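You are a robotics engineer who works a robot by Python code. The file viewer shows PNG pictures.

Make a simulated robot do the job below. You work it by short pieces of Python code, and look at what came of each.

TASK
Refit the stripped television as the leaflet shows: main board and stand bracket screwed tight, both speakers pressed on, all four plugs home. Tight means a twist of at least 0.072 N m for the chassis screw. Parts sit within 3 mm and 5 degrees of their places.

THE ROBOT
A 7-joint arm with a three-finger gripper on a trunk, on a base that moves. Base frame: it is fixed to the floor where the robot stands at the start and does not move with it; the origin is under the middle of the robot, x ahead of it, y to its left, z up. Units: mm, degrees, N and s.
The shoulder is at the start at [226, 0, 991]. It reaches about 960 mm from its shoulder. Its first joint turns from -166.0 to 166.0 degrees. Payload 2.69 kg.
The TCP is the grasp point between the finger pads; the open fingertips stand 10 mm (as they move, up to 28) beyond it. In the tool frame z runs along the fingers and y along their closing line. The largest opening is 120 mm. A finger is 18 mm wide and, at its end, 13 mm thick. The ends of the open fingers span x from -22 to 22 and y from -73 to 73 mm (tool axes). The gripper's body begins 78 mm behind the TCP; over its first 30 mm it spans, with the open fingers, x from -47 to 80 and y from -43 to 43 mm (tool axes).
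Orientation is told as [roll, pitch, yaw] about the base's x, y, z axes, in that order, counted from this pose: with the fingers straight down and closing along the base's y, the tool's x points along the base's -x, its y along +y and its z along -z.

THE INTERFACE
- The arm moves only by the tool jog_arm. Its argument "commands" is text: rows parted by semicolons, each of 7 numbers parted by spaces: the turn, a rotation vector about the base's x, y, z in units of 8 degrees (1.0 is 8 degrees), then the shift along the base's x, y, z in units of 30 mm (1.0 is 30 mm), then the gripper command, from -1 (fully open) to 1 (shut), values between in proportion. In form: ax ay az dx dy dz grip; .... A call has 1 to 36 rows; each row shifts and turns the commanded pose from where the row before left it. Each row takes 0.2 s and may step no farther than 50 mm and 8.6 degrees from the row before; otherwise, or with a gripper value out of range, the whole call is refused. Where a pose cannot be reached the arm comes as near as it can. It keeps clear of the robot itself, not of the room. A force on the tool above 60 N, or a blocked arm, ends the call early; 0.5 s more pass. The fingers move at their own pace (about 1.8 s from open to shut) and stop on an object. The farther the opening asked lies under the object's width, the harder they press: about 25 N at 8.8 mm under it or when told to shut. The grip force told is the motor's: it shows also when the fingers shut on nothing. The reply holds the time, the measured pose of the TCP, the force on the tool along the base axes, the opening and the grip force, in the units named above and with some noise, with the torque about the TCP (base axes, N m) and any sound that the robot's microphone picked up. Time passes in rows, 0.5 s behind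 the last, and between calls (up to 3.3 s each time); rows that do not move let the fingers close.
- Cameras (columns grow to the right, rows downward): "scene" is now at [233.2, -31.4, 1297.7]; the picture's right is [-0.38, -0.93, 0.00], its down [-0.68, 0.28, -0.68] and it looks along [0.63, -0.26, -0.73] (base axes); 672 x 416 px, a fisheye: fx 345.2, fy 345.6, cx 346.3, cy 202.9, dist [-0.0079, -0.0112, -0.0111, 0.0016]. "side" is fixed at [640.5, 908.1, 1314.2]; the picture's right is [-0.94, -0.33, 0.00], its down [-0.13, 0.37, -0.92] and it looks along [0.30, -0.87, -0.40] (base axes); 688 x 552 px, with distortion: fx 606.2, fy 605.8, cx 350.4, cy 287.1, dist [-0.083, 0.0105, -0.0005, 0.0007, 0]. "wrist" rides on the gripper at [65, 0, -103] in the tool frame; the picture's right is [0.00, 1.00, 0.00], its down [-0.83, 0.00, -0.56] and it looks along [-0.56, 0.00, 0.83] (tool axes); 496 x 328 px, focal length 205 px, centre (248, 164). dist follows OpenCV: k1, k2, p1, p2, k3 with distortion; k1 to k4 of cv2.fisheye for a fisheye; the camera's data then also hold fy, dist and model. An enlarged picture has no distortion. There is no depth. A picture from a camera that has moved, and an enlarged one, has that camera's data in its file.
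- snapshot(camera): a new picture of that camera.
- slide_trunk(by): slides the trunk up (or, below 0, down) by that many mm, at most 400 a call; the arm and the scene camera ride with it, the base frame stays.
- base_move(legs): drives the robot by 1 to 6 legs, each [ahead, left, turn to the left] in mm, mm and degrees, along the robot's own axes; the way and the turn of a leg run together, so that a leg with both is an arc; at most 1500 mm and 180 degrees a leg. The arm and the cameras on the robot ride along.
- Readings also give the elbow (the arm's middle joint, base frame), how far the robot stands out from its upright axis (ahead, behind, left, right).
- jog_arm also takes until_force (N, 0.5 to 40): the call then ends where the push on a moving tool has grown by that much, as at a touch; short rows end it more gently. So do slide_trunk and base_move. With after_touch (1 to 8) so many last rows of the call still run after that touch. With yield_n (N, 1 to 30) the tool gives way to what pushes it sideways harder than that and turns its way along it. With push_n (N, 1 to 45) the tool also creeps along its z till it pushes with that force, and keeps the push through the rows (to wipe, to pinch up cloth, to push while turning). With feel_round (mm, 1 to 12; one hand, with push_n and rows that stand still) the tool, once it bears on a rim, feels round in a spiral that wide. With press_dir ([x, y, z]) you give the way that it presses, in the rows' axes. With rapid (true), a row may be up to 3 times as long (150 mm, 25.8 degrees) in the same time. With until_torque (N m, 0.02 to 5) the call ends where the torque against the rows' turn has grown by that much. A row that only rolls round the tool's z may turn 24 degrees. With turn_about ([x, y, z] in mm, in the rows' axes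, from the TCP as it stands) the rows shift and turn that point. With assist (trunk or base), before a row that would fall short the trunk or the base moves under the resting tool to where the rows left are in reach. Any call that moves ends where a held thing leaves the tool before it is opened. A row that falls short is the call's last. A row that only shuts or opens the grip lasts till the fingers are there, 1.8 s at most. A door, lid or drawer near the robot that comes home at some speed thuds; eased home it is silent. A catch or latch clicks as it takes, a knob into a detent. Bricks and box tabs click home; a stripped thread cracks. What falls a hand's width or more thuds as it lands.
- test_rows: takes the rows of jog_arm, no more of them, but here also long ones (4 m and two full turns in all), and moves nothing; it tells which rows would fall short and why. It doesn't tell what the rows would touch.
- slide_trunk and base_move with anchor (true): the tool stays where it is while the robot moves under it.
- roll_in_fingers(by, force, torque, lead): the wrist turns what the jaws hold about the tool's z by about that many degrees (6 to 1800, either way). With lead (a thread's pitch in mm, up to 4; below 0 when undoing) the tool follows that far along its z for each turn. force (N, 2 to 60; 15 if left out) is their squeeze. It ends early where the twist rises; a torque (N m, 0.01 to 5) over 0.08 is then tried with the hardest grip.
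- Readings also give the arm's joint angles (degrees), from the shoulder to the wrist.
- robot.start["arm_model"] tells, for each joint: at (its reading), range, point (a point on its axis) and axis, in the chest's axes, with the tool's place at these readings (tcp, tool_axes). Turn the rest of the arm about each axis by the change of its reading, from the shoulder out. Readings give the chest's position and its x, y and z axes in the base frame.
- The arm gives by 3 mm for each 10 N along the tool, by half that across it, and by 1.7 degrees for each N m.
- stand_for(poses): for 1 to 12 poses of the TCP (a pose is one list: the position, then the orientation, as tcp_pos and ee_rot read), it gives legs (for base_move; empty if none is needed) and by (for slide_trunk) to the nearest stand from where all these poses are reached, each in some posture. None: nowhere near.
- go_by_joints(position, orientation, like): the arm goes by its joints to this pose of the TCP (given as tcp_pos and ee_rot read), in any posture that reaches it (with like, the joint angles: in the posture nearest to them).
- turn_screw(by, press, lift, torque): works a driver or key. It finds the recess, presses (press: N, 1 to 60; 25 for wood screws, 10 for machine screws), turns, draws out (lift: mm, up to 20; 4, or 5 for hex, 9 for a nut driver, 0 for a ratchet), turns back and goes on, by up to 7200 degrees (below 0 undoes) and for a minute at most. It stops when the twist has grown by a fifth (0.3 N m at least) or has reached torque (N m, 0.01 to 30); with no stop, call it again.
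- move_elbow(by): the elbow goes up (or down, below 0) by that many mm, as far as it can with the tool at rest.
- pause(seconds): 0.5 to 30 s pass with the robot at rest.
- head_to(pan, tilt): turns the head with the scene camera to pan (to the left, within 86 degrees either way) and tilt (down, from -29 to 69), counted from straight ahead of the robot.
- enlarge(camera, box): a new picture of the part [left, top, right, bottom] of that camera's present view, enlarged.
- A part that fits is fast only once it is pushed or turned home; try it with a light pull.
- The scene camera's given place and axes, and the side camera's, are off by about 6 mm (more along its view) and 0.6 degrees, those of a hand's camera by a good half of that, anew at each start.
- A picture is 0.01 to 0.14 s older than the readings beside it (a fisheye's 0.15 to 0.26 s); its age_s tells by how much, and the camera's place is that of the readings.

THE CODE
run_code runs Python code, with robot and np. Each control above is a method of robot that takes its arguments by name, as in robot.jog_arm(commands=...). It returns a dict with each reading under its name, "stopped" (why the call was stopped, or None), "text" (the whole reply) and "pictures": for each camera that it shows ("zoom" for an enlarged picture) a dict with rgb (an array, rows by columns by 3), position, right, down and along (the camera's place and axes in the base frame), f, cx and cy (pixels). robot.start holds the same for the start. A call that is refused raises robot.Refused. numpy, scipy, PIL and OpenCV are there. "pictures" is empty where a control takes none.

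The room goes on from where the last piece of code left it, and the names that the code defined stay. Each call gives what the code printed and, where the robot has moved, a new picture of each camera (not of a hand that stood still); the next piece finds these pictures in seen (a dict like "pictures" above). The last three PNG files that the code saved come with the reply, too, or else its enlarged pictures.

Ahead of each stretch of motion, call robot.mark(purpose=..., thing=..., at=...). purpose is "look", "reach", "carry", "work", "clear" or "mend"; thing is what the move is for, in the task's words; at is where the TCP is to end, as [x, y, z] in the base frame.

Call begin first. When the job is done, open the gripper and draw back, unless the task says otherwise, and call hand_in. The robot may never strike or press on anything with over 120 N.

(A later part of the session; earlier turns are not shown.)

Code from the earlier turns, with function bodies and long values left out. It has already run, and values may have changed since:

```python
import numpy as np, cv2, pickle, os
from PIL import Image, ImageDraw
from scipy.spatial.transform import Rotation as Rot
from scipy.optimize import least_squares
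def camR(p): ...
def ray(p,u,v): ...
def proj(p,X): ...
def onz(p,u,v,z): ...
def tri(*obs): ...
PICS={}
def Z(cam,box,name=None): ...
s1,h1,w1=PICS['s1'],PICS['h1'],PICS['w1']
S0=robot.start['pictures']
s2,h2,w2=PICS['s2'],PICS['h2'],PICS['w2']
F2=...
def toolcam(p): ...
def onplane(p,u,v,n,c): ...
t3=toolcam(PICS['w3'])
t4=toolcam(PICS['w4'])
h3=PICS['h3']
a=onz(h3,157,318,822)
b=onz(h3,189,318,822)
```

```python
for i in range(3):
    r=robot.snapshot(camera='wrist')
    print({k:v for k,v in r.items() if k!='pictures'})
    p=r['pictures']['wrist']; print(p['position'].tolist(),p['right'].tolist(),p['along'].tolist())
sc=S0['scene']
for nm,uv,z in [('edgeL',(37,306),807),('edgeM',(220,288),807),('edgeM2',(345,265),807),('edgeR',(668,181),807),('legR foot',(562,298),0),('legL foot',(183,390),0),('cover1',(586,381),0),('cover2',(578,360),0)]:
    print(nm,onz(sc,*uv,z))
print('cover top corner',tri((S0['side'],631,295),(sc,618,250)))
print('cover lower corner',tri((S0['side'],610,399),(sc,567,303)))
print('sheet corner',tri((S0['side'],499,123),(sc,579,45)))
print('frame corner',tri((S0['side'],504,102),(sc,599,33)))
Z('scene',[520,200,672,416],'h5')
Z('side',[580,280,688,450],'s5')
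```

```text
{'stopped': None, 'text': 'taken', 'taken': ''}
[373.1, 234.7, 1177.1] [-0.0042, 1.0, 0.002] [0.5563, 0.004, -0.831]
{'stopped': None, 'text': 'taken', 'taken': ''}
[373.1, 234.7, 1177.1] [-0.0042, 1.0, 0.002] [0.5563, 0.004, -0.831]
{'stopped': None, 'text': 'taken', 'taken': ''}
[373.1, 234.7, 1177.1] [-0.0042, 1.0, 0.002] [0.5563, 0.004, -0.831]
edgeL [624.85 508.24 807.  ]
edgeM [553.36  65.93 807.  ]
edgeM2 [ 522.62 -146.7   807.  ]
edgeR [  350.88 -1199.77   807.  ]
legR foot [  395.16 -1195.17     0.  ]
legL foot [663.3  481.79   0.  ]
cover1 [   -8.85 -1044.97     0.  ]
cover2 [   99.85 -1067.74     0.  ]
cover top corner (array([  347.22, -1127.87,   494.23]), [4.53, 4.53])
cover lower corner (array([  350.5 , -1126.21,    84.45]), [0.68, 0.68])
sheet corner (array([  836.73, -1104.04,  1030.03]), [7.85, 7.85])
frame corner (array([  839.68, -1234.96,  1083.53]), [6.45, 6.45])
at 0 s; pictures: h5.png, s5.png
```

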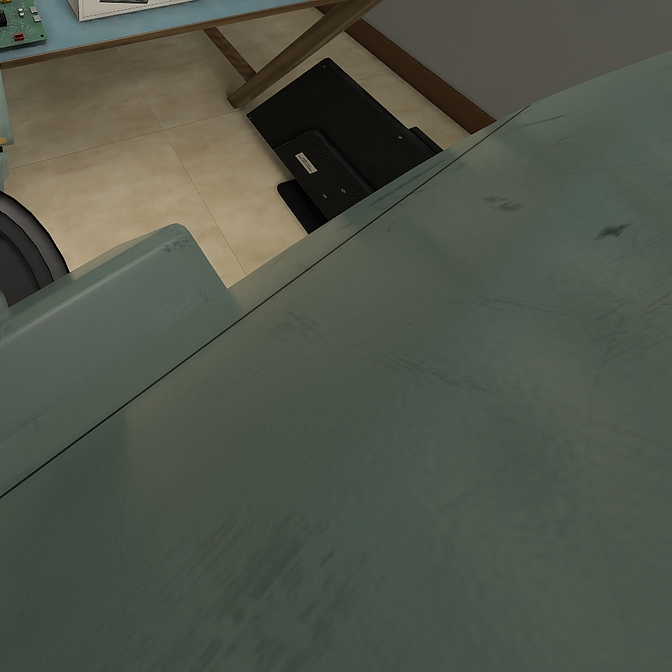

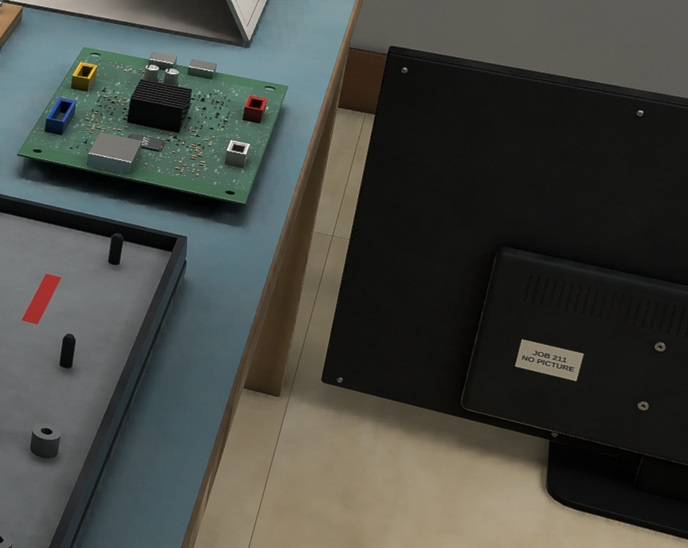

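```python
R0=np.diag([-1.,1,-1])
def Rtool(rpy): return Rot.from_euler('xyz',rpy,degrees=True).as_matrix()@R0
def rpy_of(R): return Rot.from_matrix(R@R0.T).as_euler('xyz',degrees=True)
ST=dict(pos=np.array([438.0,236.0,1073.8]),rpy=np.array([0.,0,0]),w=120.)
LOG=[]
def gcmd(w): return float(np.clip(1-2*w/120.,-1,1))
def show(r,full=False):
    LOG.append({k:v for k,v in r.items() if k!='pictures'})
    if full: print(r['text']); return
    print('t',r.get('time'),'stop:',r['stopped'],'| pos',r['tcp_pos'],'rot',r['ee_rot'],'F',r['wrist_force'],'T',r['ft_torque'],'w',r['gripper_width'],'g',r['grasp_force'])
    skip=('time:','tcp_pos','ee_rot','wrist_force','ft_torque','gripper_width','grasp_force','stands out','chest axes','head pan','trunk travel')
    print('   '+' | '.join(l for l in r['text'].split('\n') if not l.startswith(skip)))
def smooth_path(pts,blend=40,n=400):
    pts=[np.array(p,float) for p in pts]; out=[pts[0]]
    for i in range(1,len(pts)-1):
        a,b,c=pts[i-1],pts[i],pts[i+1]
        bl=blend[i-1] if hasattr(blend,'__len__') else blend
        l1=np.linalg.norm(b-a); l2=np.linalg.norm(c-b)
        p=b+(a-b)/l1*min(bl,l1*(0.5 if i>1 else 0.85)); q=b+(c-b)/l2*min(bl,l2*(0.5 if i<len(pts)-2 else 0.85))
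        for t in np.linspace(0,1,25): out.append((1-t)**2*p+2*t*(1-t)*b+t*t*q)
    out.append(pts[-1]); out=np.array(out)
    s=np.r_[0,np.cumsum(np.linalg.norm(np.diff(out,axis=0),axis=1))]
    return out,s
def plan(to,rpy=None,w=None,via=(),speed=170,blend=50,rspan=(0,1),wspan=(0,0.8),rspeed=36,nmin=2,ramp=0.3):
    to=np.array(to,float); rpy=ST['rpy'] if rpy is None else np.array(rpy,float); w=ST['w'] if w is None else w
    P,s=smooth_path([ST['pos'],*via,to],blend); L=s[-1]
    tt=np.linspace(0,1,501); vel=np.minimum(1,np.minimum(tt,1-tt)/ramp); vel=np.sin(vel*np.pi/2)**1.5+1e-3
    prof=np.r_[0,np.cumsum((vel[1:]+vel[:-1])/2)]; prof/=prof[-1]
    def sub(f,span):
        x=np.clip((f-span[0])/(span[1]-span[0]),0,1); return x
    for n in range(nmin,300):
        f=np.interp(np.arange(n+1)/n,tt,prof)
        X=np.c_[[np.interp(f*L,s,P[:,k]) for k in range(3)]].T if L>0 else np.tile(to,(n+1,1))
        E=ST['rpy']+np.outer(sub(f,rspan),rpy-ST['rpy'])
        Rs=Rot.from_euler('xyz',E,degrees=True)
        dr=(Rs[1:]*Rs[:-1].inv()).as_rotvec(degrees=True); dx=np.diff(X,axis=0)
        if np.linalg.norm(dx,axis=1).max()<=min(speed*0.2,49) and np.linalg.norm(dr,axis=1).max()<=min(rspeed*0.2,8.4): break
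    W=ST['w']+sub(f,wspan)*(w-ST['w'])
    rows=[np.r_[dr[i]/8,dx[i]/30,gcmd(W[i+1])] for i in range(n)]
    return rows,dict(pos=to,rpy=rpy,w=w)
def fmt(rows): return '; '.join(' '.join('%.5f'%x for x in r) for r in rows)
LAST={}
def run(rows,end=None,quiet=False,**kw):
    for i in range(0,len(rows),36):
        r=robot.jog_arm(commands=fmt(rows[i:i+36]),**kw)
        if r['stopped']: break
    LAST['r']=r
    if end is not None: ST.update(end)
    if r['stopped']:
        ST['pos']=np.array(r['tcp_pos'],float)
    if not quiet: show(r)
    return r
def go(to,rpy=None,w=None,via=(),speed=170,blend=50,rspan=(0,1),wspan=(0,0.8),rspeed=36,nmin=2,hold=0,**kw):
    rows,end=plan(to,rpy,w,via,speed,blend,rspan,wspan,rspeed,nmin)
    rows+= [np.r_[np.zeros(6),gcmd(end['w'])]]*hold
    return run(rows,end,**kw)
def test(to,rpy=None,w=None,via=(),**kw):
    rows,end=plan(to,rpy,w,via,**kw); r=robot.test_rows(commands=fmt(rows[:36])); print(len(rows),r['text']); return r
r=test([603,-171,930],[0,0,-9.6],48)
print(r)
# board layout from the side view (board top about z 819.3 in the side+scene frame)
for nm,uv,z in [('H1',(309.5,184),819.3),('H2',(621.5,243),819.3),('H3',(205,356),819.3),('H4',(550,431),819.3),('hsFR',(387,230),834.5),('hsNR',(482,246),834.5),('hsFL',(370,263),834.5),('hsNL',(463,282),834.5),('hsFLb',(367,304),819.3),('hsNLb',(459,322),819.3),('cap1',(411,208),829),('cap2',(446,215),829)]:
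    print(nm,onz(s2,*uv,z))
```

```text
19 every row is in reach
{'stopped': None, 'text': 'every row is in reach', 'every row is in reach': '', 'pictures': {}}
H1 [ 643.53 -252.2   819.3 ]
H2 [ 539.87 -236.25  819.3 ]
H3 [ 667.61 -102.35  819.3 ]
H4 [563.79 -85.43 819.3 ]
hsFR [ 616.85 -186.18  834.5 ]
hsNR [ 586.67 -183.43  834.5 ]
hsFL [ 621.2  -157.64  834.5 ]
hsNL [ 592.17 -152.68  834.5 ]
hsFLb [ 620.26 -158.46  819.3 ]
hsNLb [ 591.38 -154.5   819.3 ]
cap1 [ 609.43 -220.08  829.  ]
cap2 [ 597.96 -218.01  829.  ]
at 0 s; pictures: scene, wrist, side
```

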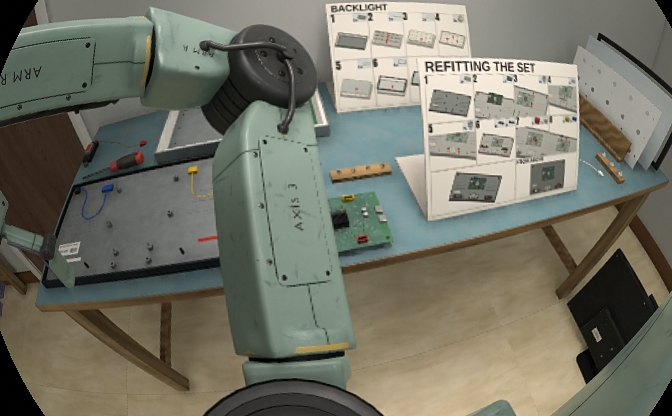

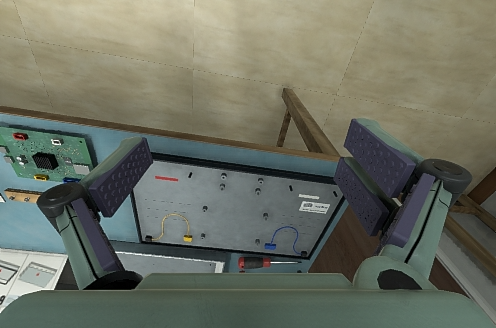

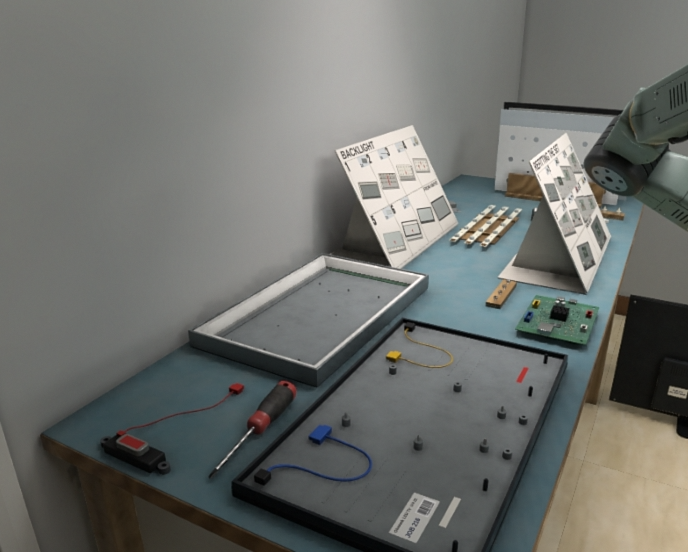

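```python
def snap(cam): return robot.snapshot(camera=cam)['pictures'][cam]
def zoomat(cam,X,k=6,full=None,name=None):
    p=full or snap(cam); u,v=proj(p,X); H,W=p['rgb'].shape[:2]
    hw,hh=W/k/2,H/k/2
    if cam=='scene': hw=hh=min(hw,hh)
    u=np.clip(u,hw,W-hw); v=np.clip(v,hh,H-hh)
    return Z(cam,[u-hw,v-hh,u+hw,v+hh],name)
def ortho(p,C,half=15,res=0.05,yaw=0):
    # top view: picture up = +x (turned by yaw), left = +y
    hx,hy=(half,half) if np.isscalar(half) else half
    a=np.arange(-hx,hx+1e-9,res); b=np.arange(-hy,hy+1e-9,res)
    A,B=np.meshgrid(-a,-b,indexing='ij'); c,s=np.cos(np.radians(yaw)),np.sin(np.radians(yaw))
    G=np.stack([C[0]+c*A-s*B,C[1]+s*A+c*B,np.full_like(A,C[2])],-1)
    uv=proj(p,G.reshape(-1,3)).reshape(*A.shape,2).astype(np.float32)
    return cv2.remap(p['rgb'],uv[...,0]-0.5,uv[...,1]-0.5,cv2.INTER_CUBIC),G
def blob(p,C,kind='dark',half=14,res=0.07,rad=2.5):
    im,G=ortho(p,C,half,res); f=im.astype(np.float32)
    if kind in('dark','nongreen'):
        g=f.mean(-1) if kind=='dark' else (f[...,1]-f[...,2])
        n=int(rad*1.7/res); yy,xx=np.mgrid[-n:n+1,-n:n+1]*res; rr=np.hypot(xx,yy)
        T=np.where(rr<rad,-1./(rr<rad).sum(),np.where(rr<rad*1.6,1./((rr>=rad)&(rr<rad*1.6)).sum(),0)).astype(np.float32)
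        sc=cv2.filter2D(g,-1,T); sc[:n]=sc[-n:]=-1e9; sc[:,:n]=sc[:,-n:]=-1e9
        i,j=np.unravel_index(sc.argmax(),sc.shape); X=G[i,j]
        d=np.linalg.norm(G-X,axis=-1)
        th=(np.percentile(g[d<rad*0.8],70)+np.median(g[(d>rad*1.25)&(d<rad*1.7)]))/2
        m=(g<th)&(d<rad*1.45)
    elif kind=='red':
        g=f[...,0]-f[...,1]; m=g>g.max()*0.47
    elif kind=='white':
        g=f.mean(-1); m=g>(np.median(g)+np.percentile(g,99))/2
    nl,lab,st,ce=cv2.connectedComponentsWithStats(m.astype(np.uint8))
    cand=[i for i in range(1,nl) if st[i,4]>0.3*st[1:,4].max() or st[i,4]*res*res>150]
    i=min(cand,key=lambda i:np.hypot(*(ce[i]-np.array(m.shape[::-1])/2))); m=lab==i
    X=G[m].mean(0)
    vis=im.copy(); cs,_=cv2.findContours(m.astype(np.uint8),cv2.RETR_EXTERNAL,cv2.CHAIN_APPROX_NONE); cv2.drawContours(vis,cs,-1,(0,255,0),1)
    return X,2*np.sqrt(m.sum()*res*res/np.pi),vis
def sheet(ims,name,cols=6,size=220):
    ims=[cv2.resize(i,(size,size),interpolation=cv2.INTER_AREA) for i in ims]
    while len(ims)%cols: ims.append(np.zeros_like(ims[0]))
    Image.fromarray(np.vstack([np.hstack(ims[i:i+cols]) for i in range(0,len(ims),cols)])).save(name)
LM={'B1':([843,120,832],'dark'),'B2':([740,136,832],'dark'),'K1':([641,187,830],'dark'),'K2':([654,268,830],'dark'),
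    'RED':(onz(s1,563,45,821),'red'),'WHT':(onz(s1,355,446,821),'white'),
    'H1':([643.5,-252,819.3],'nongreen'),'H2':([540,-236,819.3],'nongreen'),'H3':([667.6,-102.3,819.3],'nongreen'),'H4':([563.8,-85.4,819.3],'nongreen')}
OBS=[]; STN={}
def meta(p): return {k:v for k,v in p.items() if k!='rgb'}
def corr(p,cam): return p
def sight(stn,cam,names,k=6,store=True):
    full=snap(cam); vs=[]
    for n in names:
        C,kind=LM[n]; C=np.array(C,float)
        p=zoomat(cam,C,k if kind not in('red','white') else min(k,4),corr(full,cam)); pc=corr(p,cam)
        X,d,vis=blob(pc,C,kind,half={'dark':14,'nongreen':16}.get(kind,42),res=0.07 if kind in('dark','nongreen') else 0.15,rad=2.5 if kind=='dark' else 3.1)
        uv=proj(pc,X); cv2.putText(vis,cam[:2]+' '+n,(5,30),0,1,(255,255,0),2); vs.append(vis)
        if store: OBS.append(dict(stn=stn,cam=cam,name=n,p=meta(p),uv=uv))
        print(stn,cam,n,X,round(d,2))
    return vs
STN['s0']=dict(pos=ST['pos'].copy(),rpy=ST['rpy'].copy(),r=robot.start)
vs=sight('s0','side',list(LM))+sight('s0','scene',['B1','B2','K1','K2','H1','H2'])+sight('s0','wrist',['B1','B2','K1','K2','RED','WHT','H1','H4'])
sheet(vs,'sheet.png')
```

```text
s0 side B1 [844.49 122.09 832.  ] 4.88
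s0 side B2 [740.69 138.78 832.  ] 4.9
s0 side K1 [641.36 190.18 830.  ] 4.91
s0 side K2 [654.25 270.75 830.  ] 4.92
s0 side RED [652.21  63.97 821.  ] 22.27
s0 side WHT [703.99 388.13 821.  ] 22.29
s0 side H1 [ 643.61 -251.38  819.3 ] 6.11
s0 side H2 [ 539.94 -234.8   819.3 ] 6.27
s0 side H3 [ 667.52 -101.97  819.3 ] 5.35
s0 side H4 [563.91 -85.36 819.3 ] 5.29
s0 scene B1 [845.04 123.14 832.  ] 5.0
s0 scene B2 [740.94 139.44 832.  ] 4.99
s0 scene K1 [641.36 190.18 830.  ] 5.01
s0 scene K2 [654.68 271.08 830.  ] 5.01
s0 scene H1 [ 641.19 -250.12  819.3 ] 6.03
s0 scene H2 [ 538.21 -233.92  819.3 ] 6.02
s0 wrist B1 [844.37 115.33 832.  ] 4.86
s0 wrist B2 [740.3 132.6 832. ] 4.87
s0 wrist K1 [640.9  184.22 830.  ] 4.88
s0 wrist K2 [654.   264.39 830.  ] 4.9
s0 wrist RED [651.02  57.88 821.  ] 21.89
s0 wrist WHT [703.68 380.17 821.  ] 22.05
s0 wrist H1 [ 640.62 -257.05  819.3 ] 6.09
s0 wrist H4 [561.46 -91.3  819.3 ] 5.07
at 0 s; pictures: sheet.png
```

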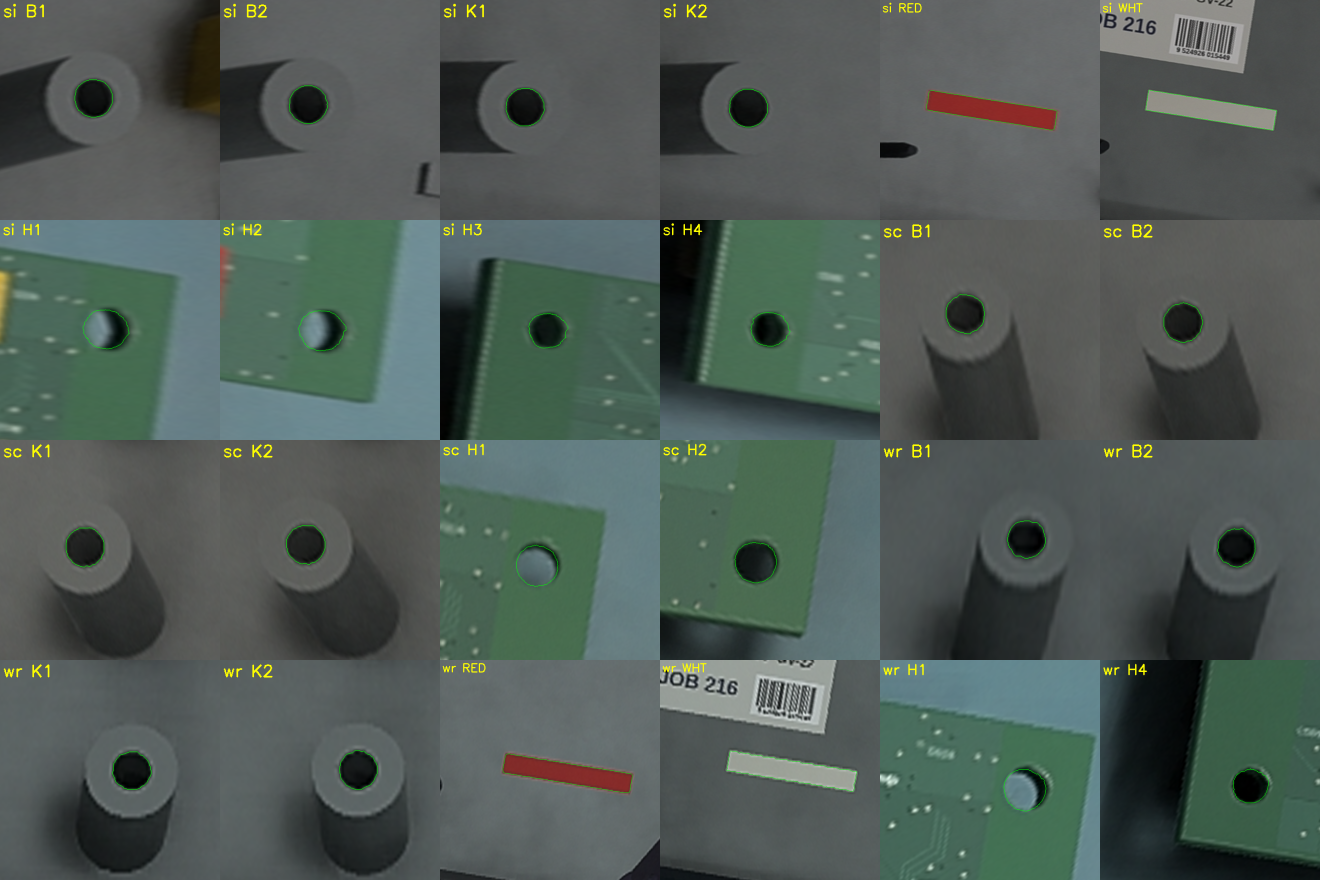

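```python
robot.mark(purpose='reach',thing='main board',at=[603,-171,850])
r=go([603,-171,900],[0,0,-9.1],46,via=[[600,-165,960]],speed=200,rspan=(0,0.8))
print(r['text'])
print(meta(r['pictures']['wrist']))
```

```text
t 3.8 stop: None | pos [602.5, -170.3, 901.7] rot [0.1, -0.1, -9.0] F [-0.3, -0.2, 0.2] T [0.0, -0.02, 0.02] w 45.3 g 0.1
   joint angles: [85.1, 102.5, -74.8, 116.9, -71.8, 97.3, -136.2] | elbow: [291.4, -343.7, 1079.1] | joints allow a turn about the tool's z of: [70.0, -40.0] | robot x, y, heading: [1.2, -1.3, -0.0] | chest position: [125.0, 0.8, 990.8]
time: 3.8
tcp_pos: [602.5, -170.3, 901.7]
ee_rot: [0.1, -0.1, -9.0]
wrist_force: [-0.3, -0.2, 0.2]
ft_torque: [0.0, -0.02, 0.02]
gripper_width: 45.3
grasp_force: 0.1
joint angles: [85.1, 102.5, -74.8, 116.9, -71.8, 97.3, -136.2]
elbow: [291.4, -343.7, 1079.1]
joints allow a turn about the tool's z of: [70.0, -40.0]
trunk travel left (down, up): [-568.0, 45.0]
robot x, y, heading: [1.2, -1.3, -0.0]
stands out: [652.0, 306.0, 306.0, 418.0]
chest position: [125.0, 0.8, 990.8]
chest axes: [[1.0, 0.0, 0.0], [0.0, 1.0, 0.0], [0.0, 0.0, 1.0]]
head pan, tilt: [-22.1, 47.3]
Traceback (most recent call last):
  File "code16", line 5, in <module>
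    print(meta(r['pictures']['wrist']))
               ~~~~~~~~~~~~~^^^^^^^^^
KeyError: 'wrist'
at 4 s; pictures: scene, wrist, side
```

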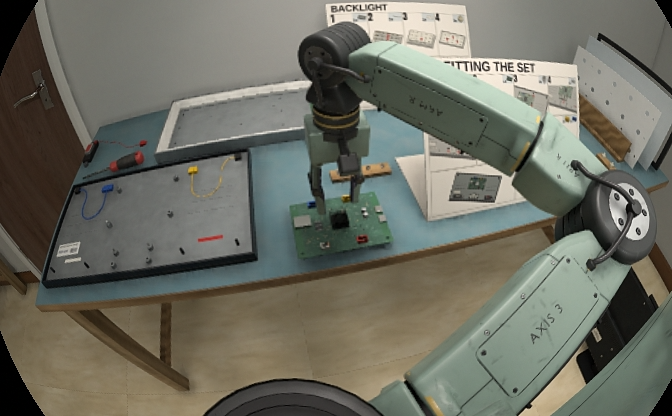

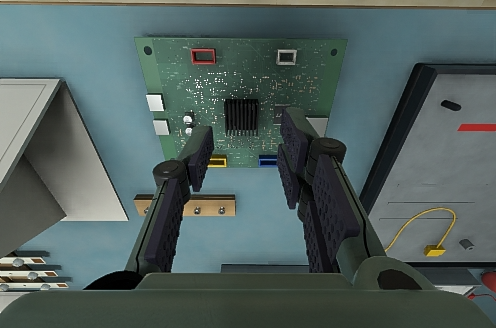

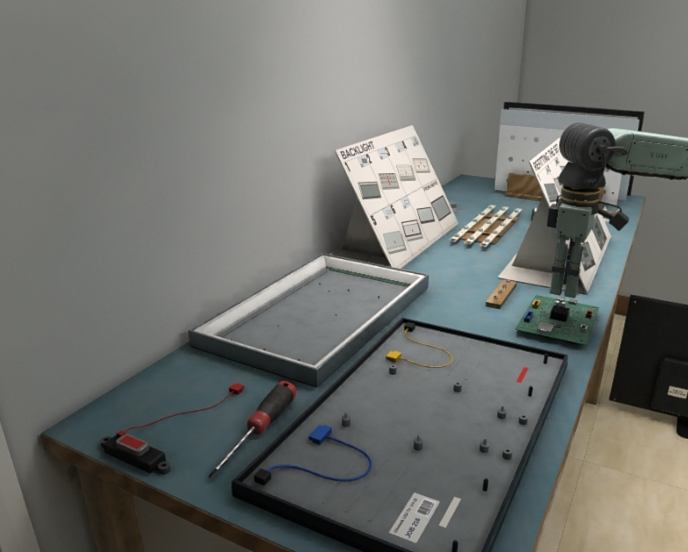

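```python
print(meta(seen['wrist'])); print(meta(seen['scene']))
def station(n):
    STN[n]=dict(pos=ST['pos'].copy(),rpy=ST['rpy'].copy(),r=LOG[-1],wcam=meta(snap('wrist')),hcam=meta(snap('scene')))
station('s1')
STN['s0']['wcam']=meta(S0['wrist']); STN['s0']['hcam']=meta(S0['scene'])
vs=sight('s1','scene',['H3','H4','RED','WHT','B1','B2','K1','K2','H1','H2'])+sight('s1','wrist',['H2','H4','B1'])
sheet(vs,'sheet.png',cols=7,size=190)
Z('side',[520,245,630,333],'s6')
Z('scene',[295,170,380,255],'h6')
```

```text
{'position': array([ 538. , -161.3, 1003.1]), 'right': array([0.15, 0.99, 0.  ]), 'down': array([ 0.82, -0.13,  0.56]), 'along': array([ 0.55, -0.08, -0.83]), 'f': 204.6, 'cx': 248.0, 'cy': 164.0, 'age_s': 0.039}
{'position': array([ 233.2,  -31.4, 1298. ]), 'right': array([-0.38, -0.93,  0.  ]), 'down': array([-0.68,  0.28, -0.68]), 'along': array([ 0.63, -0.26, -0.73]), 'f': 345.2, 'cx': 346.3, 'cy': 202.9, 'fy': 345.6, 'dist': array([-0.01, -0.01, -0.01,  0.  ]), 'model': 'fisheye', 'age_s': 0.202}
s1 scene H3 [ 665.43 -102.78  819.3 ] 5.14
s1 scene H4 [562.09 -86.52 819.3 ] 4.91
s1 scene RED [651.52  63.66 821.  ] 22.34
s1 scene WHT [704.56 388.47 821.  ] 22.19
s1 scene B1 [845.1  123.21 832.  ] 5.02
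s1 scene B2 [740.98 139.5  832.  ] 5.01
s1 scene K1 [641.38 190.24 830.  ] 5.0
s1 scene K2 [654.7  271.17 830.  ] 5.03
s1 scene H1 [ 641.26 -250.14  819.3 ] 6.02
s1 scene H2 [ 538.28 -233.91  819.3 ] 6.08
s1 wrist H2 [ 541.77 -240.89  819.3 ] 5.9
s1 wrist H4 [565.56 -96.   819.3 ] 4.73
s1 wrist B1 [842.33 108.93 832.  ] 4.87
at 4 s; pictures: sheet.png, s6.png, h6.png
```

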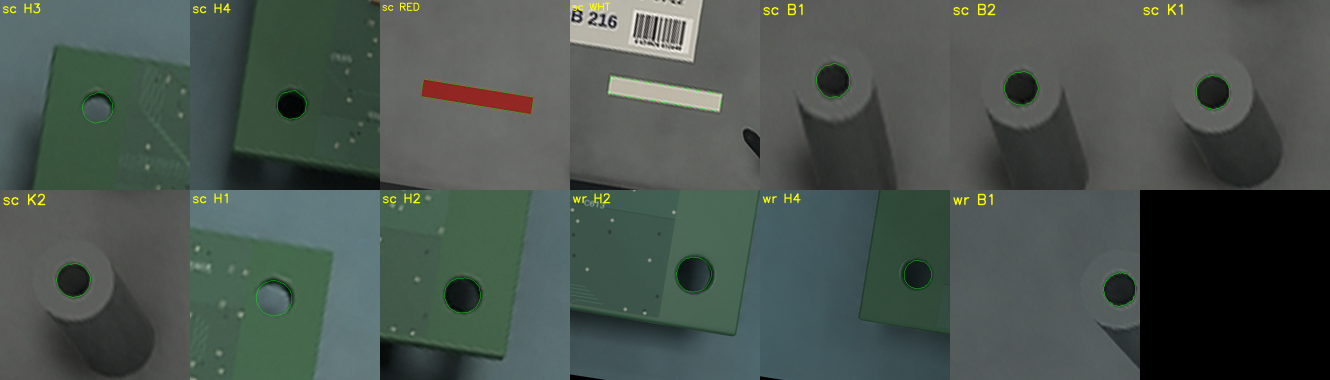

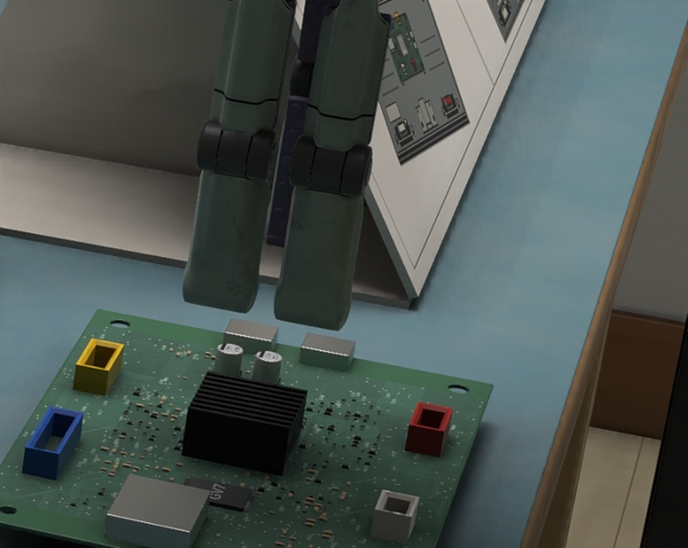

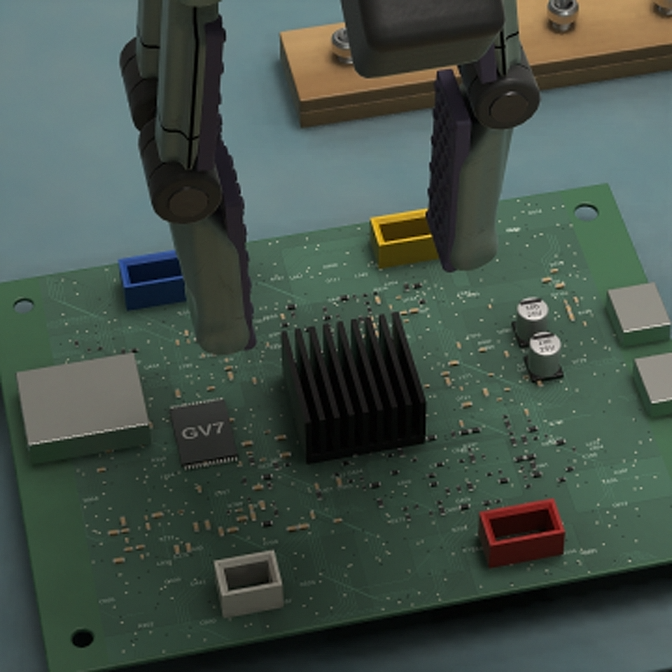

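```python
aa=np.arctan2(0.5563,0.831)
WC_R=np.array([[0,1.,0],[-np.cos(aa),0,-np.sin(aa)],[-np.sin(aa),0,np.cos(aa)]])  # rows: cam axes in tool frame
WC_t=np.array([65,0,-103.])
def tool_from_cam(c):
    Rt=camR(c).T@WC_R; return np.array(c['position'])-Rt@WC_t, rpy_of(Rt)
def stn_pose(s):
    p2,e2=tool_from_cam(s['wcam']); r=s['r']
    e1=np.array(r['ee_rot'],float); e2=e1+(e2-e1+180)%360-180
    ps=[np.array(r['tcp_pos'],float),p2]; es=[e1,e2]
    if s.get('usecmd',True): ps.append(s['pos']); es.append(e1+(s['rpy']-e1+180)%360-180)
    return np.mean(ps,0),np.mean(es,0)
for n,s in STN.items(): print(n,s['pos'],s['r']['tcp_pos'],s['r']['ee_rot'],tool_from_cam(s['wcam']))
CAL=dict(side=np.zeros(6),scene=np.zeros(6),wrist=np.zeros(6))
def setcam(p,pos,Rc):
    q=dict(p); q['position']=pos; q['right'],q['down'],q['along']=Rc; return q
def apply_err(pos,Rc,e):
    return pos+Rc.T@e[:3], (Rc.T@Rot.from_rotvec(e[3:],degrees=True).as_matrix()).T
def wristcam(p,pos,rpy,e=None,de=np.zeros(6)):
    Rt=Rot.from_rotvec(de[3:],degrees=True).as_matrix()@Rtool(rpy); pos=np.array(pos)+de[:3]
    return setcam(p,*apply_err(pos+Rt@WC_t,WC_R@Rt.T,CAL['wrist'] if e is None else e))
CUR={}
def corr(p,cam):
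    if cam=='wrist': return wristcam(p,CUR['pos'],CUR['rpy'],None,CUR.get('de',np.zeros(6)))
    return setcam(p,*apply_err(np.array(p['position'],float),camR(p),CAL[cam]))
def station(n,usecmd=True):
    STN[n]=dict(pos=ST['pos'].copy(),rpy=ST['rpy'].copy(),r=LOG[-1],wcam=meta(snap('wrist')),hcam=meta(snap('scene')),usecmd=usecmd)
    CUR['pos'],CUR['rpy']=stn_pose(STN[n]); CUR['de']=np.zeros(6); CUR['n']=n
    print(n,'cmd',ST['pos'],ST['rpy'],'read',LOG[-1]['tcp_pos'],LOG[-1]['ee_rot'],'cam',*tool_from_cam(STN[n]['wcam']))
station('s1')
SAMEZ=[['B1','B2'],['K1','K2'],['RED','WHT'],['H1','H2','H3','H4']]
XL={}
def bundle(verbose=True):
    names=sorted({o['name'] for o in OBS}); stns=sorted({o['stn'] for o in OBS if o['cam']=='wrist' or o['name'].startswith('T:')})
    x0=np.r_[CAL['side'],CAL['scene'],CAL['wrist'],np.zeros(6*len(stns)),np.concatenate([np.array(LM[n][0],float) for n in names])]
    SP={s:stn_pose(STN[s]) for s in stns}; CR=[camR(o['p']) for o in OBS]
    def unpack(x):
        c=dict(side=x[:6],scene=x[6:12],wrist=x[12:18]); de={s:x[18+6*i:24+6*i] for i,s in enumerate(stns)}
        k=18+6*len(stns); return c,de,{n:x[k+3*i:k+3*i+3] for i,n in enumerate(names)}
    def res(x,raw=False):
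        c,de,X=unpack(x); out=[]; TP={}; WP={}
        for s in stns:
            Rt=Rot.from_rotvec(de[s][3:],degrees=True).as_matrix()@Rtool(SP[s][1]); pos=SP[s][0]+de[s][:3]
            TP[s]=(pos,Rt); WP[s]=apply_err(pos+Rt@WC_t,WC_R@Rt.T,c['wrist'])
        E={k:Rot.from_rotvec(c[k][3:],degrees=True).as_matrix() for k in c}
        for o,R_ in zip(OBS,CR):
            p=o['p']
            if o['cam']=='wrist': pos,Rc=WP[o['stn']]
            else: pos,Rc=p['position']+R_.T@c[o['cam']][:3],(R_.T@E[o['cam']]).T
            P=X[o['name']]
            if o['name'].startswith('T:'): P=TP[o['stn']][0]+TP[o['stn']][1]@P
            q=Rc@(P-pos); e=q[:2]-(o['uv']-[p['cx'],p['cy']])/p['f']*q[2]
            out.append(e if raw else e/o.get('sig',0.2))
        if raw: return out
        out+= [c['side']/[4,4,7,.4,.4,.4],c['scene']/[4,4,7,.4,.4,.4],c['wrist']/[2.2,2.2,3.5,.25,.25,.25]]
        out+= [de[s]/[.5,.5,.5,.1,.1,.1] for s in stns]
        for g in SAMEZ:
            g=[n for n in g if n in X]
            out.append([(X[n][2]-X[g[0]][2])/0.1 for n in g[1:]])
        for fn in EXTRA: out.append(np.atleast_1d(fn(X)))
        return np.concatenate(out)
    sol=least_squares(res,x0,loss='soft_l1',f_scale=2.5); c,de,X=unpack(sol.x)
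    CAL.update(c); XL.update(X)
    for n in X: LM[n]=(X[n].copy(),LM[n][1])
    for s in stns: STN[s]['de']=de[s]
    if CUR['n'] in de: CUR['de']=de[CUR['n']]
    sd=np.sqrt(np.diag(np.linalg.inv(sol.jac.T@sol.jac))); cs,_,Xs=unpack(sd)
    if verbose:
        for k in c: print(k,c[k],'+-',cs[k])
        for s in stns: print(s,de[s])
        for n in names: print(n,X[n],'+-',Xs[n])
    rr=res(sol.x,True); print('rms',np.sqrt(np.mean(np.square(rr))),'cost',sol.cost,[(o['stn'],o['cam'],o['name'],e) for o,e in zip(OBS,rr) if np.linalg.norm(e)>0.45])
EXTRA=[]
bundle()
for a,b in [('B1','B2'),('H1','H2'),('H3','H4'),('H1','H3'),('H2','H4'),('K1','K2'),('RED','WHT')]:
    d=XL[b]-XL[a]; print(a,b,np.linalg.norm(d).round(2),np.degrees(np.arctan2(d[1],d[0])).round(2))
Z('wrist',[165,90,335,202],'w6')
```

```text
s0 [ 438.   236.  1073.8] [438.8, 236.3, 1074.2] [0.0, 0.0, -0.1] (array([ 438.1 ,  235.18, 1074.1 ]), array([ 0.11, -0.  ,  0.24]))
s1 [ 603. -171.  900.] [602.5, -170.3, 901.7] [0.1, -0.1, -9.0] (array([ 602.53, -170.98,  900.26]), array([ 0.2 , -0.14, -8.84]))
s1 cmd [ 603. -171.  900.] [ 0.   0.  -9.1] read [602.5, -170.3, 901.7] [0.1, -0.1, -9.0] cam [ 602.53 -170.98  900.26] [ 0.2  -0.14 -8.84]
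side [-1.99 -0.86 -2.42 -0.15 -0.1   0.06] +- [2.69 2.49 2.99 0.08 0.1  0.09]
scene [ 1.67 -0.79 -0.8   0.04  0.36 -0.19] +- [1.9  2.04 2.53 0.11 0.1  0.09]
wrist [-0.35 -0.54  0.74  0.07  0.43 -0.26] +- [1.85 1.76 2.6  0.12 0.1  0.11]
s0 [ 0.16  0.05 -0.11  0.02  0.01  0.09]
s1 [-0.19 -0.04  0.08  0.01  0.   -0.02]
B1 [849.07 118.71 826.95] +- [2.43 2.19 2.48]
B2 [744.24 135.39 826.93] +- [2.29 2.1  2.47]
H1 [ 646.73 -259.64  812.39] +- [2.27 2.1  2.48]
H2 [ 541.98 -242.99  812.39] +- [2.16 2.02 2.49]
H3 [ 670.73 -109.5   812.4 ] +- [2.25 2.05 2.48]
H4 [565.87 -92.86 812.39] +- [2.15 1.96 2.48]
K1 [643.9  186.78 824.73] +- [2.22 2.03 2.45]
K2 [656.87 267.95 824.75] +- [2.25 2.07 2.45]
RED [655.02  59.22 815.17] +- [2.21 2.02 2.46]
WHT [707.02 385.72 815.17] +- [2.37 2.18 2.46]
rms 0.028827770537336022 cost 4.282198649288284 []
B1 B2 106.15 170.96
H1 H2 106.07 170.97
H3 H4 106.17 170.98
H1 H3 152.04 80.92
H2 H4 152.02 80.96
K1 K2 82.2 80.93
RED WHT 330.61 80.95
at 4 s; pictures: w6.png
```

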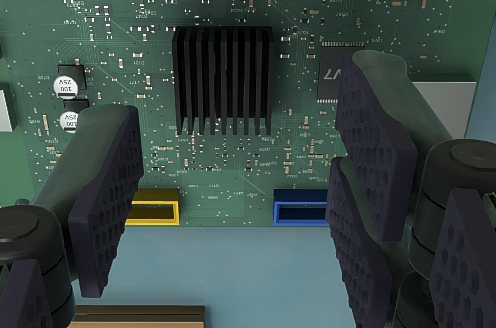

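```python
def up(p,name,k=2,gamma=0.7,marks=(),cam=None,crop=None,lines=()):
    im=(255*(p['rgb']/255.)**gamma).astype(np.uint8); q=dict(p)
    if crop is not None:
        im=im[crop[1]:crop[3],crop[0]:crop[2]]; q['cx']=p['cx']-crop[0]; q['cy']=p['cy']-crop[1]
    im=cv2.resize(im,None,fx=k,fy=k,interpolation=cv2.INTER_CUBIC)
    q['f']=q['f']*k; q['cx']=q['cx']*k; q['cy']=q['cy']*k; q['rgb']=im.copy()
    if 'fy' in q: q['fy']=q['fy']*k
    if cam: q=corr(q,cam)
    for X in marks:
        u,v=proj(q,X); cv2.drawMarker(im,(int(round(u-.5)),int(round(v-.5))),(0,255,0),cv2.MARKER_CROSS,12,1)
    for L in lines:
        uv=proj(q,np.array(L))-.5; cv2.polylines(im,[np.round(uv*16).astype(np.int32)],False,(0,255,255),1,cv2.LINE_AA,4)
    Image.fromarray(im).save(name+'.png'); PICS[name]=q; return q
def T2W(P):
    Rt=Rot.from_rotvec(CUR['de'][3:],degrees=True).as_matrix()@Rtool(CUR['rpy']); return CUR['pos']+CUR['de'][:3]+np.array(P,float)@Rt.T
def W2T(X):
    Rt=Rot.from_rotvec(CUR['de'][3:],degrees=True).as_matrix()@Rtool(CUR['rpy']); return (np.array(X,float)-CUR['pos']-CUR['de'][:3])@Rt
wa=up(Z('wrist',[170,98,335,215]),'wa',2,cam='wrist')
ha=up(Z('scene',[305,168,370,222]),'ha',1.5,cam='scene')
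sa=up(Z('side',[520,245,630,333]),'sa',3,cam='side',crop=(150,100,420,350))
```

```text
at 4 s; pictures: wa.png, ha.png, sa.png
```

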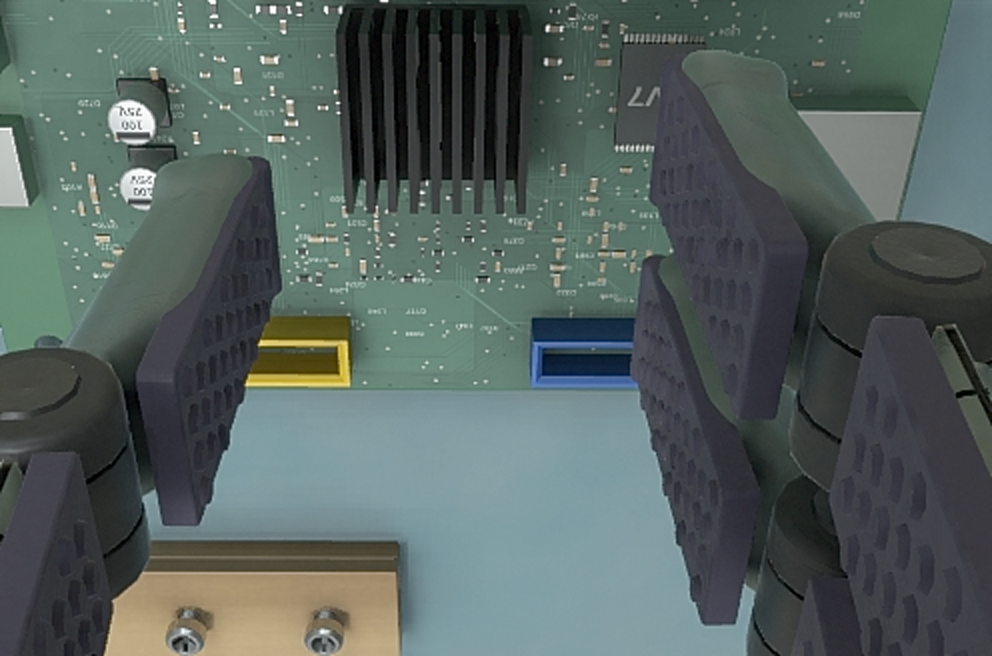

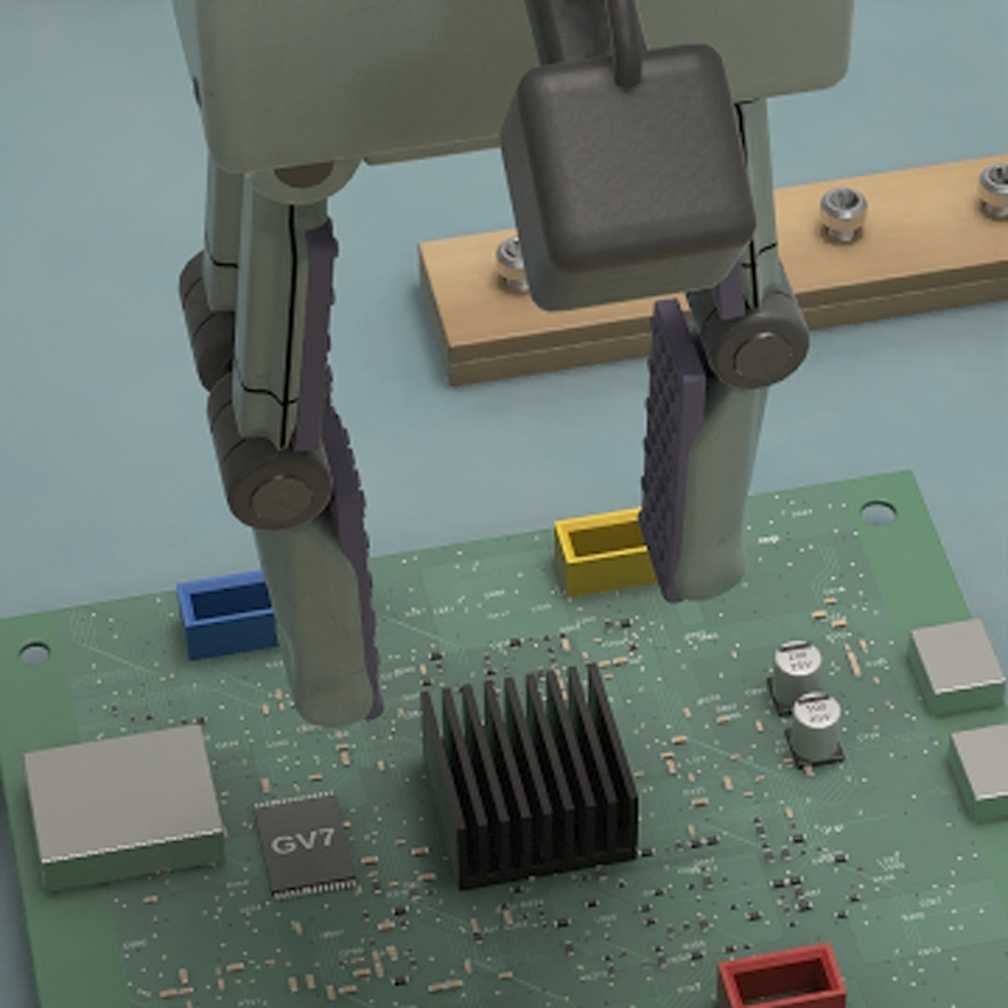

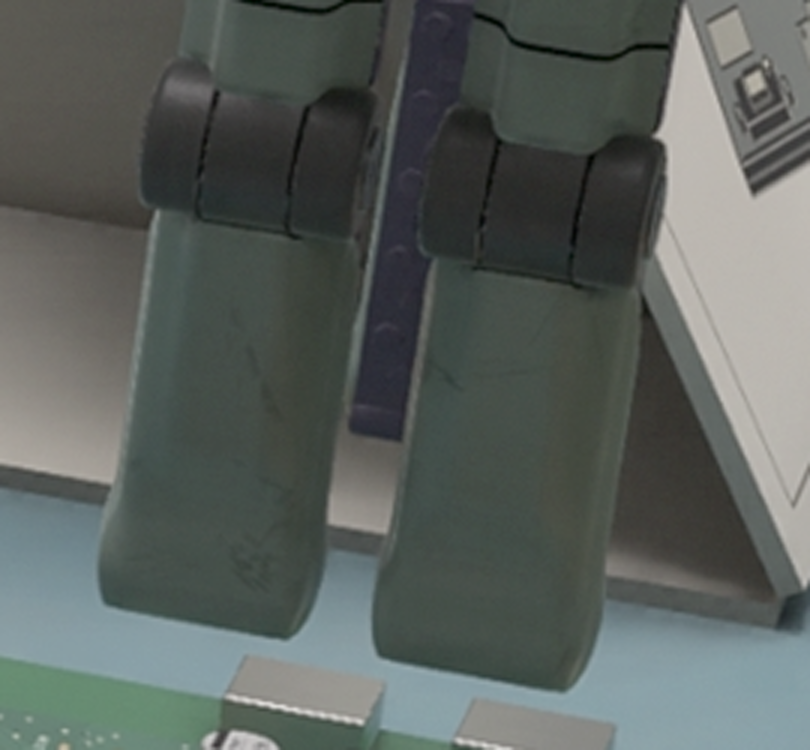

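```python
for nm,a,b in [('cap thumb',(27,385),(764,353)),('cap fing',(927,254),(281,496)),('thumb tip +x',(268,158),(666,600)),('fing tip +x',(668,57),(382,716)),('thumb top +x',(173,376),(683,375)),('thumb top -x',(200,522),(657,304))]:
    X,e=tri((wa,*a),(ha,*b)); print(nm,W2T(X),e)
hs=[]
for nm,a,b in [('hs NR',(337,33),(638,797)),('hs NL',(532,33),(456,830)),('hs FR',(346,212),(596,664)),('hs FL',(527,212),(420,693)),('hs NRb',(346,4),(634,857)),('hs NLb',(527,5),(460,888)),('cap',(131,121),(818,711)),('sc1',(324,636),(517,257)),('tuner',(919,112),(37,862))]:
    X,e=tri((wa,*a),(ha,*b)); print(nm,X,e); hs.append(X)
print(np.mean(hs[:4],0), np.mean([XL[h] for h in ['H1','H2','H3','H4']],0))
def tplane(p,u,v,axis,val):
    o,d=ray(p,u,v); o2=W2T(o); d2=W2T(o+d)-o2; return o2+d2*(val-o2[axis])/d2[axis]
for uv,y in [((99,570),30),((326,570),30),((374,615),30),((603,620),30),((105,605),33),((290,638),33),((380,657),33),((568,690),33),((351,434),-22.7),((143,150),35),((372,150),35),((425,200),35),((660,190),35)]:
    print(uv,tplane(sa,*uv,1,y))
for uv,y in [((268,158),-22.7),((281,288),-22.7),((668,57),22.7),((651,197),22.7),((645,257),22.7),((632,375),22.7)]:
    print(uv,tplane(wa,*uv,1,y))
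```

```text
cap thumb [ 11.52 -36.24 -24.93] [0.45, 0.45]
cap fing [ 23.35  35.67 -23.77] [0.35, 0.35]
thumb tip +x [ 10.01 -23.55  25.56] [0.02, 0.02]
fing tip +x [21.97 23.12 27.3 ] [0.01, 0.01]
thumb top +x [ 12.18 -24.23 -24.1 ] [0.18, 0.18]
thumb top -x [ -6.98 -25.14 -20.31] [0.23, 0.23]
hs NR [ 588.83 -188.35  829.82] [0.06, 0.06]
hs NL [ 593.52 -158.91  829.46] [0.19, 0.19]
hs FR [ 618.8  -193.33  828.84] [0.03, 0.03]
hs FL [ 622.85 -163.46  829.89] [0.01, 0.01]
hs NRb [ 589.07 -188.18  814.15] [0.13, 0.13]
hs NLb [ 593.57 -159.13  814.35] [0.04, 0.04]
cap [ 600.03 -225.9   822.94] [0.03, 0.03]
sc1 [ 741.05 -226.78  805.8 ] [0.38, 0.38]
tuner [620.03 -96.08 819.37] [0.48, 0.48]
[ 606.   -176.01  829.5 ] [ 606.33 -176.25  812.39]
(99, 570) [-23.08  30.    25.31]
(326, 570) [-1.99 30.   20.89]
(374, 615) [ 3.06 30.   24.64]
(603, 620) [23.93 30.   20.75]
(105, 605) [-21.61  33.    27.61]
(290, 638) [-3.96 33.   27.42]
(380, 657) [ 4.57 33.   27.63]
(568, 690) [22.12 33.   27.38]
(351, 434) [ -8.23 -22.7   27.51]
(143, 150) [-23.88  35.   -20.92]
(372, 150) [ -3.01  35.   -24.85]
(425, 200) [  2.45  35.   -20.73]
(660, 190) [ 23.22  35.   -25.71]
(268, 158) [ 12.09 -22.7   20.74]
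(281, 288) [ -5.17 -22.7   21.05]
(668, 57) [22.72 22.7  25.06]
(651, 197) [ 4.75 22.7  26.59]
(645, 257) [-3.46 22.7  26.42]
(632, 375) [-21.81  22.7   26.96]
at 4 s; pictures: none, as the robot has not moved
```

```python
def grip(w,n=1,**kw):
    ST['w']=w
    return run([np.r_[np.zeros(6),gcmd(w)]]*n,**kw)
robot.mark(purpose='reach',thing='main board',at=[606,-176,845])
r=go([606.3,-176,845.5],[0,0,-9.05],42,via=[[606.3,-176,875]],speed=70,blend=20,wspan=(0,0.4))
station('s2')
if not r['stopped'] and abs(r['wrist_force'][2])<3:
    r=grip(0,3)
wa=up(Z('wrist',[165,90,335,202]),'wa',2,cam='wrist')
ha=up(Z('scene',[290,170,395,265]),'ha',1,cam='scene')
```

```text
t 5.3 stop: None | pos [606.5, -175.7, 846.0] rot [0.2, -0.1, -9.0] F [0.1, 0.4, -0.5] T [-0.01, 0.01, -0.01] w 41.9 g 0.0
   joint angles: [85.2, 98.5, -81.0, 118.7, -78.1, 93.6, -136.3] | elbow: [291.0, -351.5, 1049.9] | joints allow a turn about the tool's z of: [140.0, -30.0] | robot x, y, heading: [1.2, -1.3, -0.0] | chest position: [125.0, 0.8, 990.8]
s2 cmd [ 606.3 -176.   845.5] [ 0.    0.   -9.05] read [606.5, -175.7, 846.0] [0.2, -0.1, -9.0] cam [ 605.64 -175.41  845.56] [ 0.13 -0.05 -8.97]
t 6.5 stop: None | pos [606.5, -175.7, 846.2] rot [0.1, -0.1, -9.0] F [-0.3, 0.0, 0.3] T [0.04, -0.04, 0.0] w 30.0 g 25.1
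   mean force: [0.17, 0.22, -0.06] | joint angles: [85.2, 98.5, -80.9, 118.8, -78.1, 93.6, -136.3] | elbow: [291.0, -351.5, 1049.9] | joints allow a turn about the tool's z of: [140.0, -30.0] | robot x, y, heading: [1.2, -1.3, -0.0] | chest position: [125.0, 0.8, 990.8]
at 7 s; pictures: scene, wrist, side, wa.png, ha.png
```

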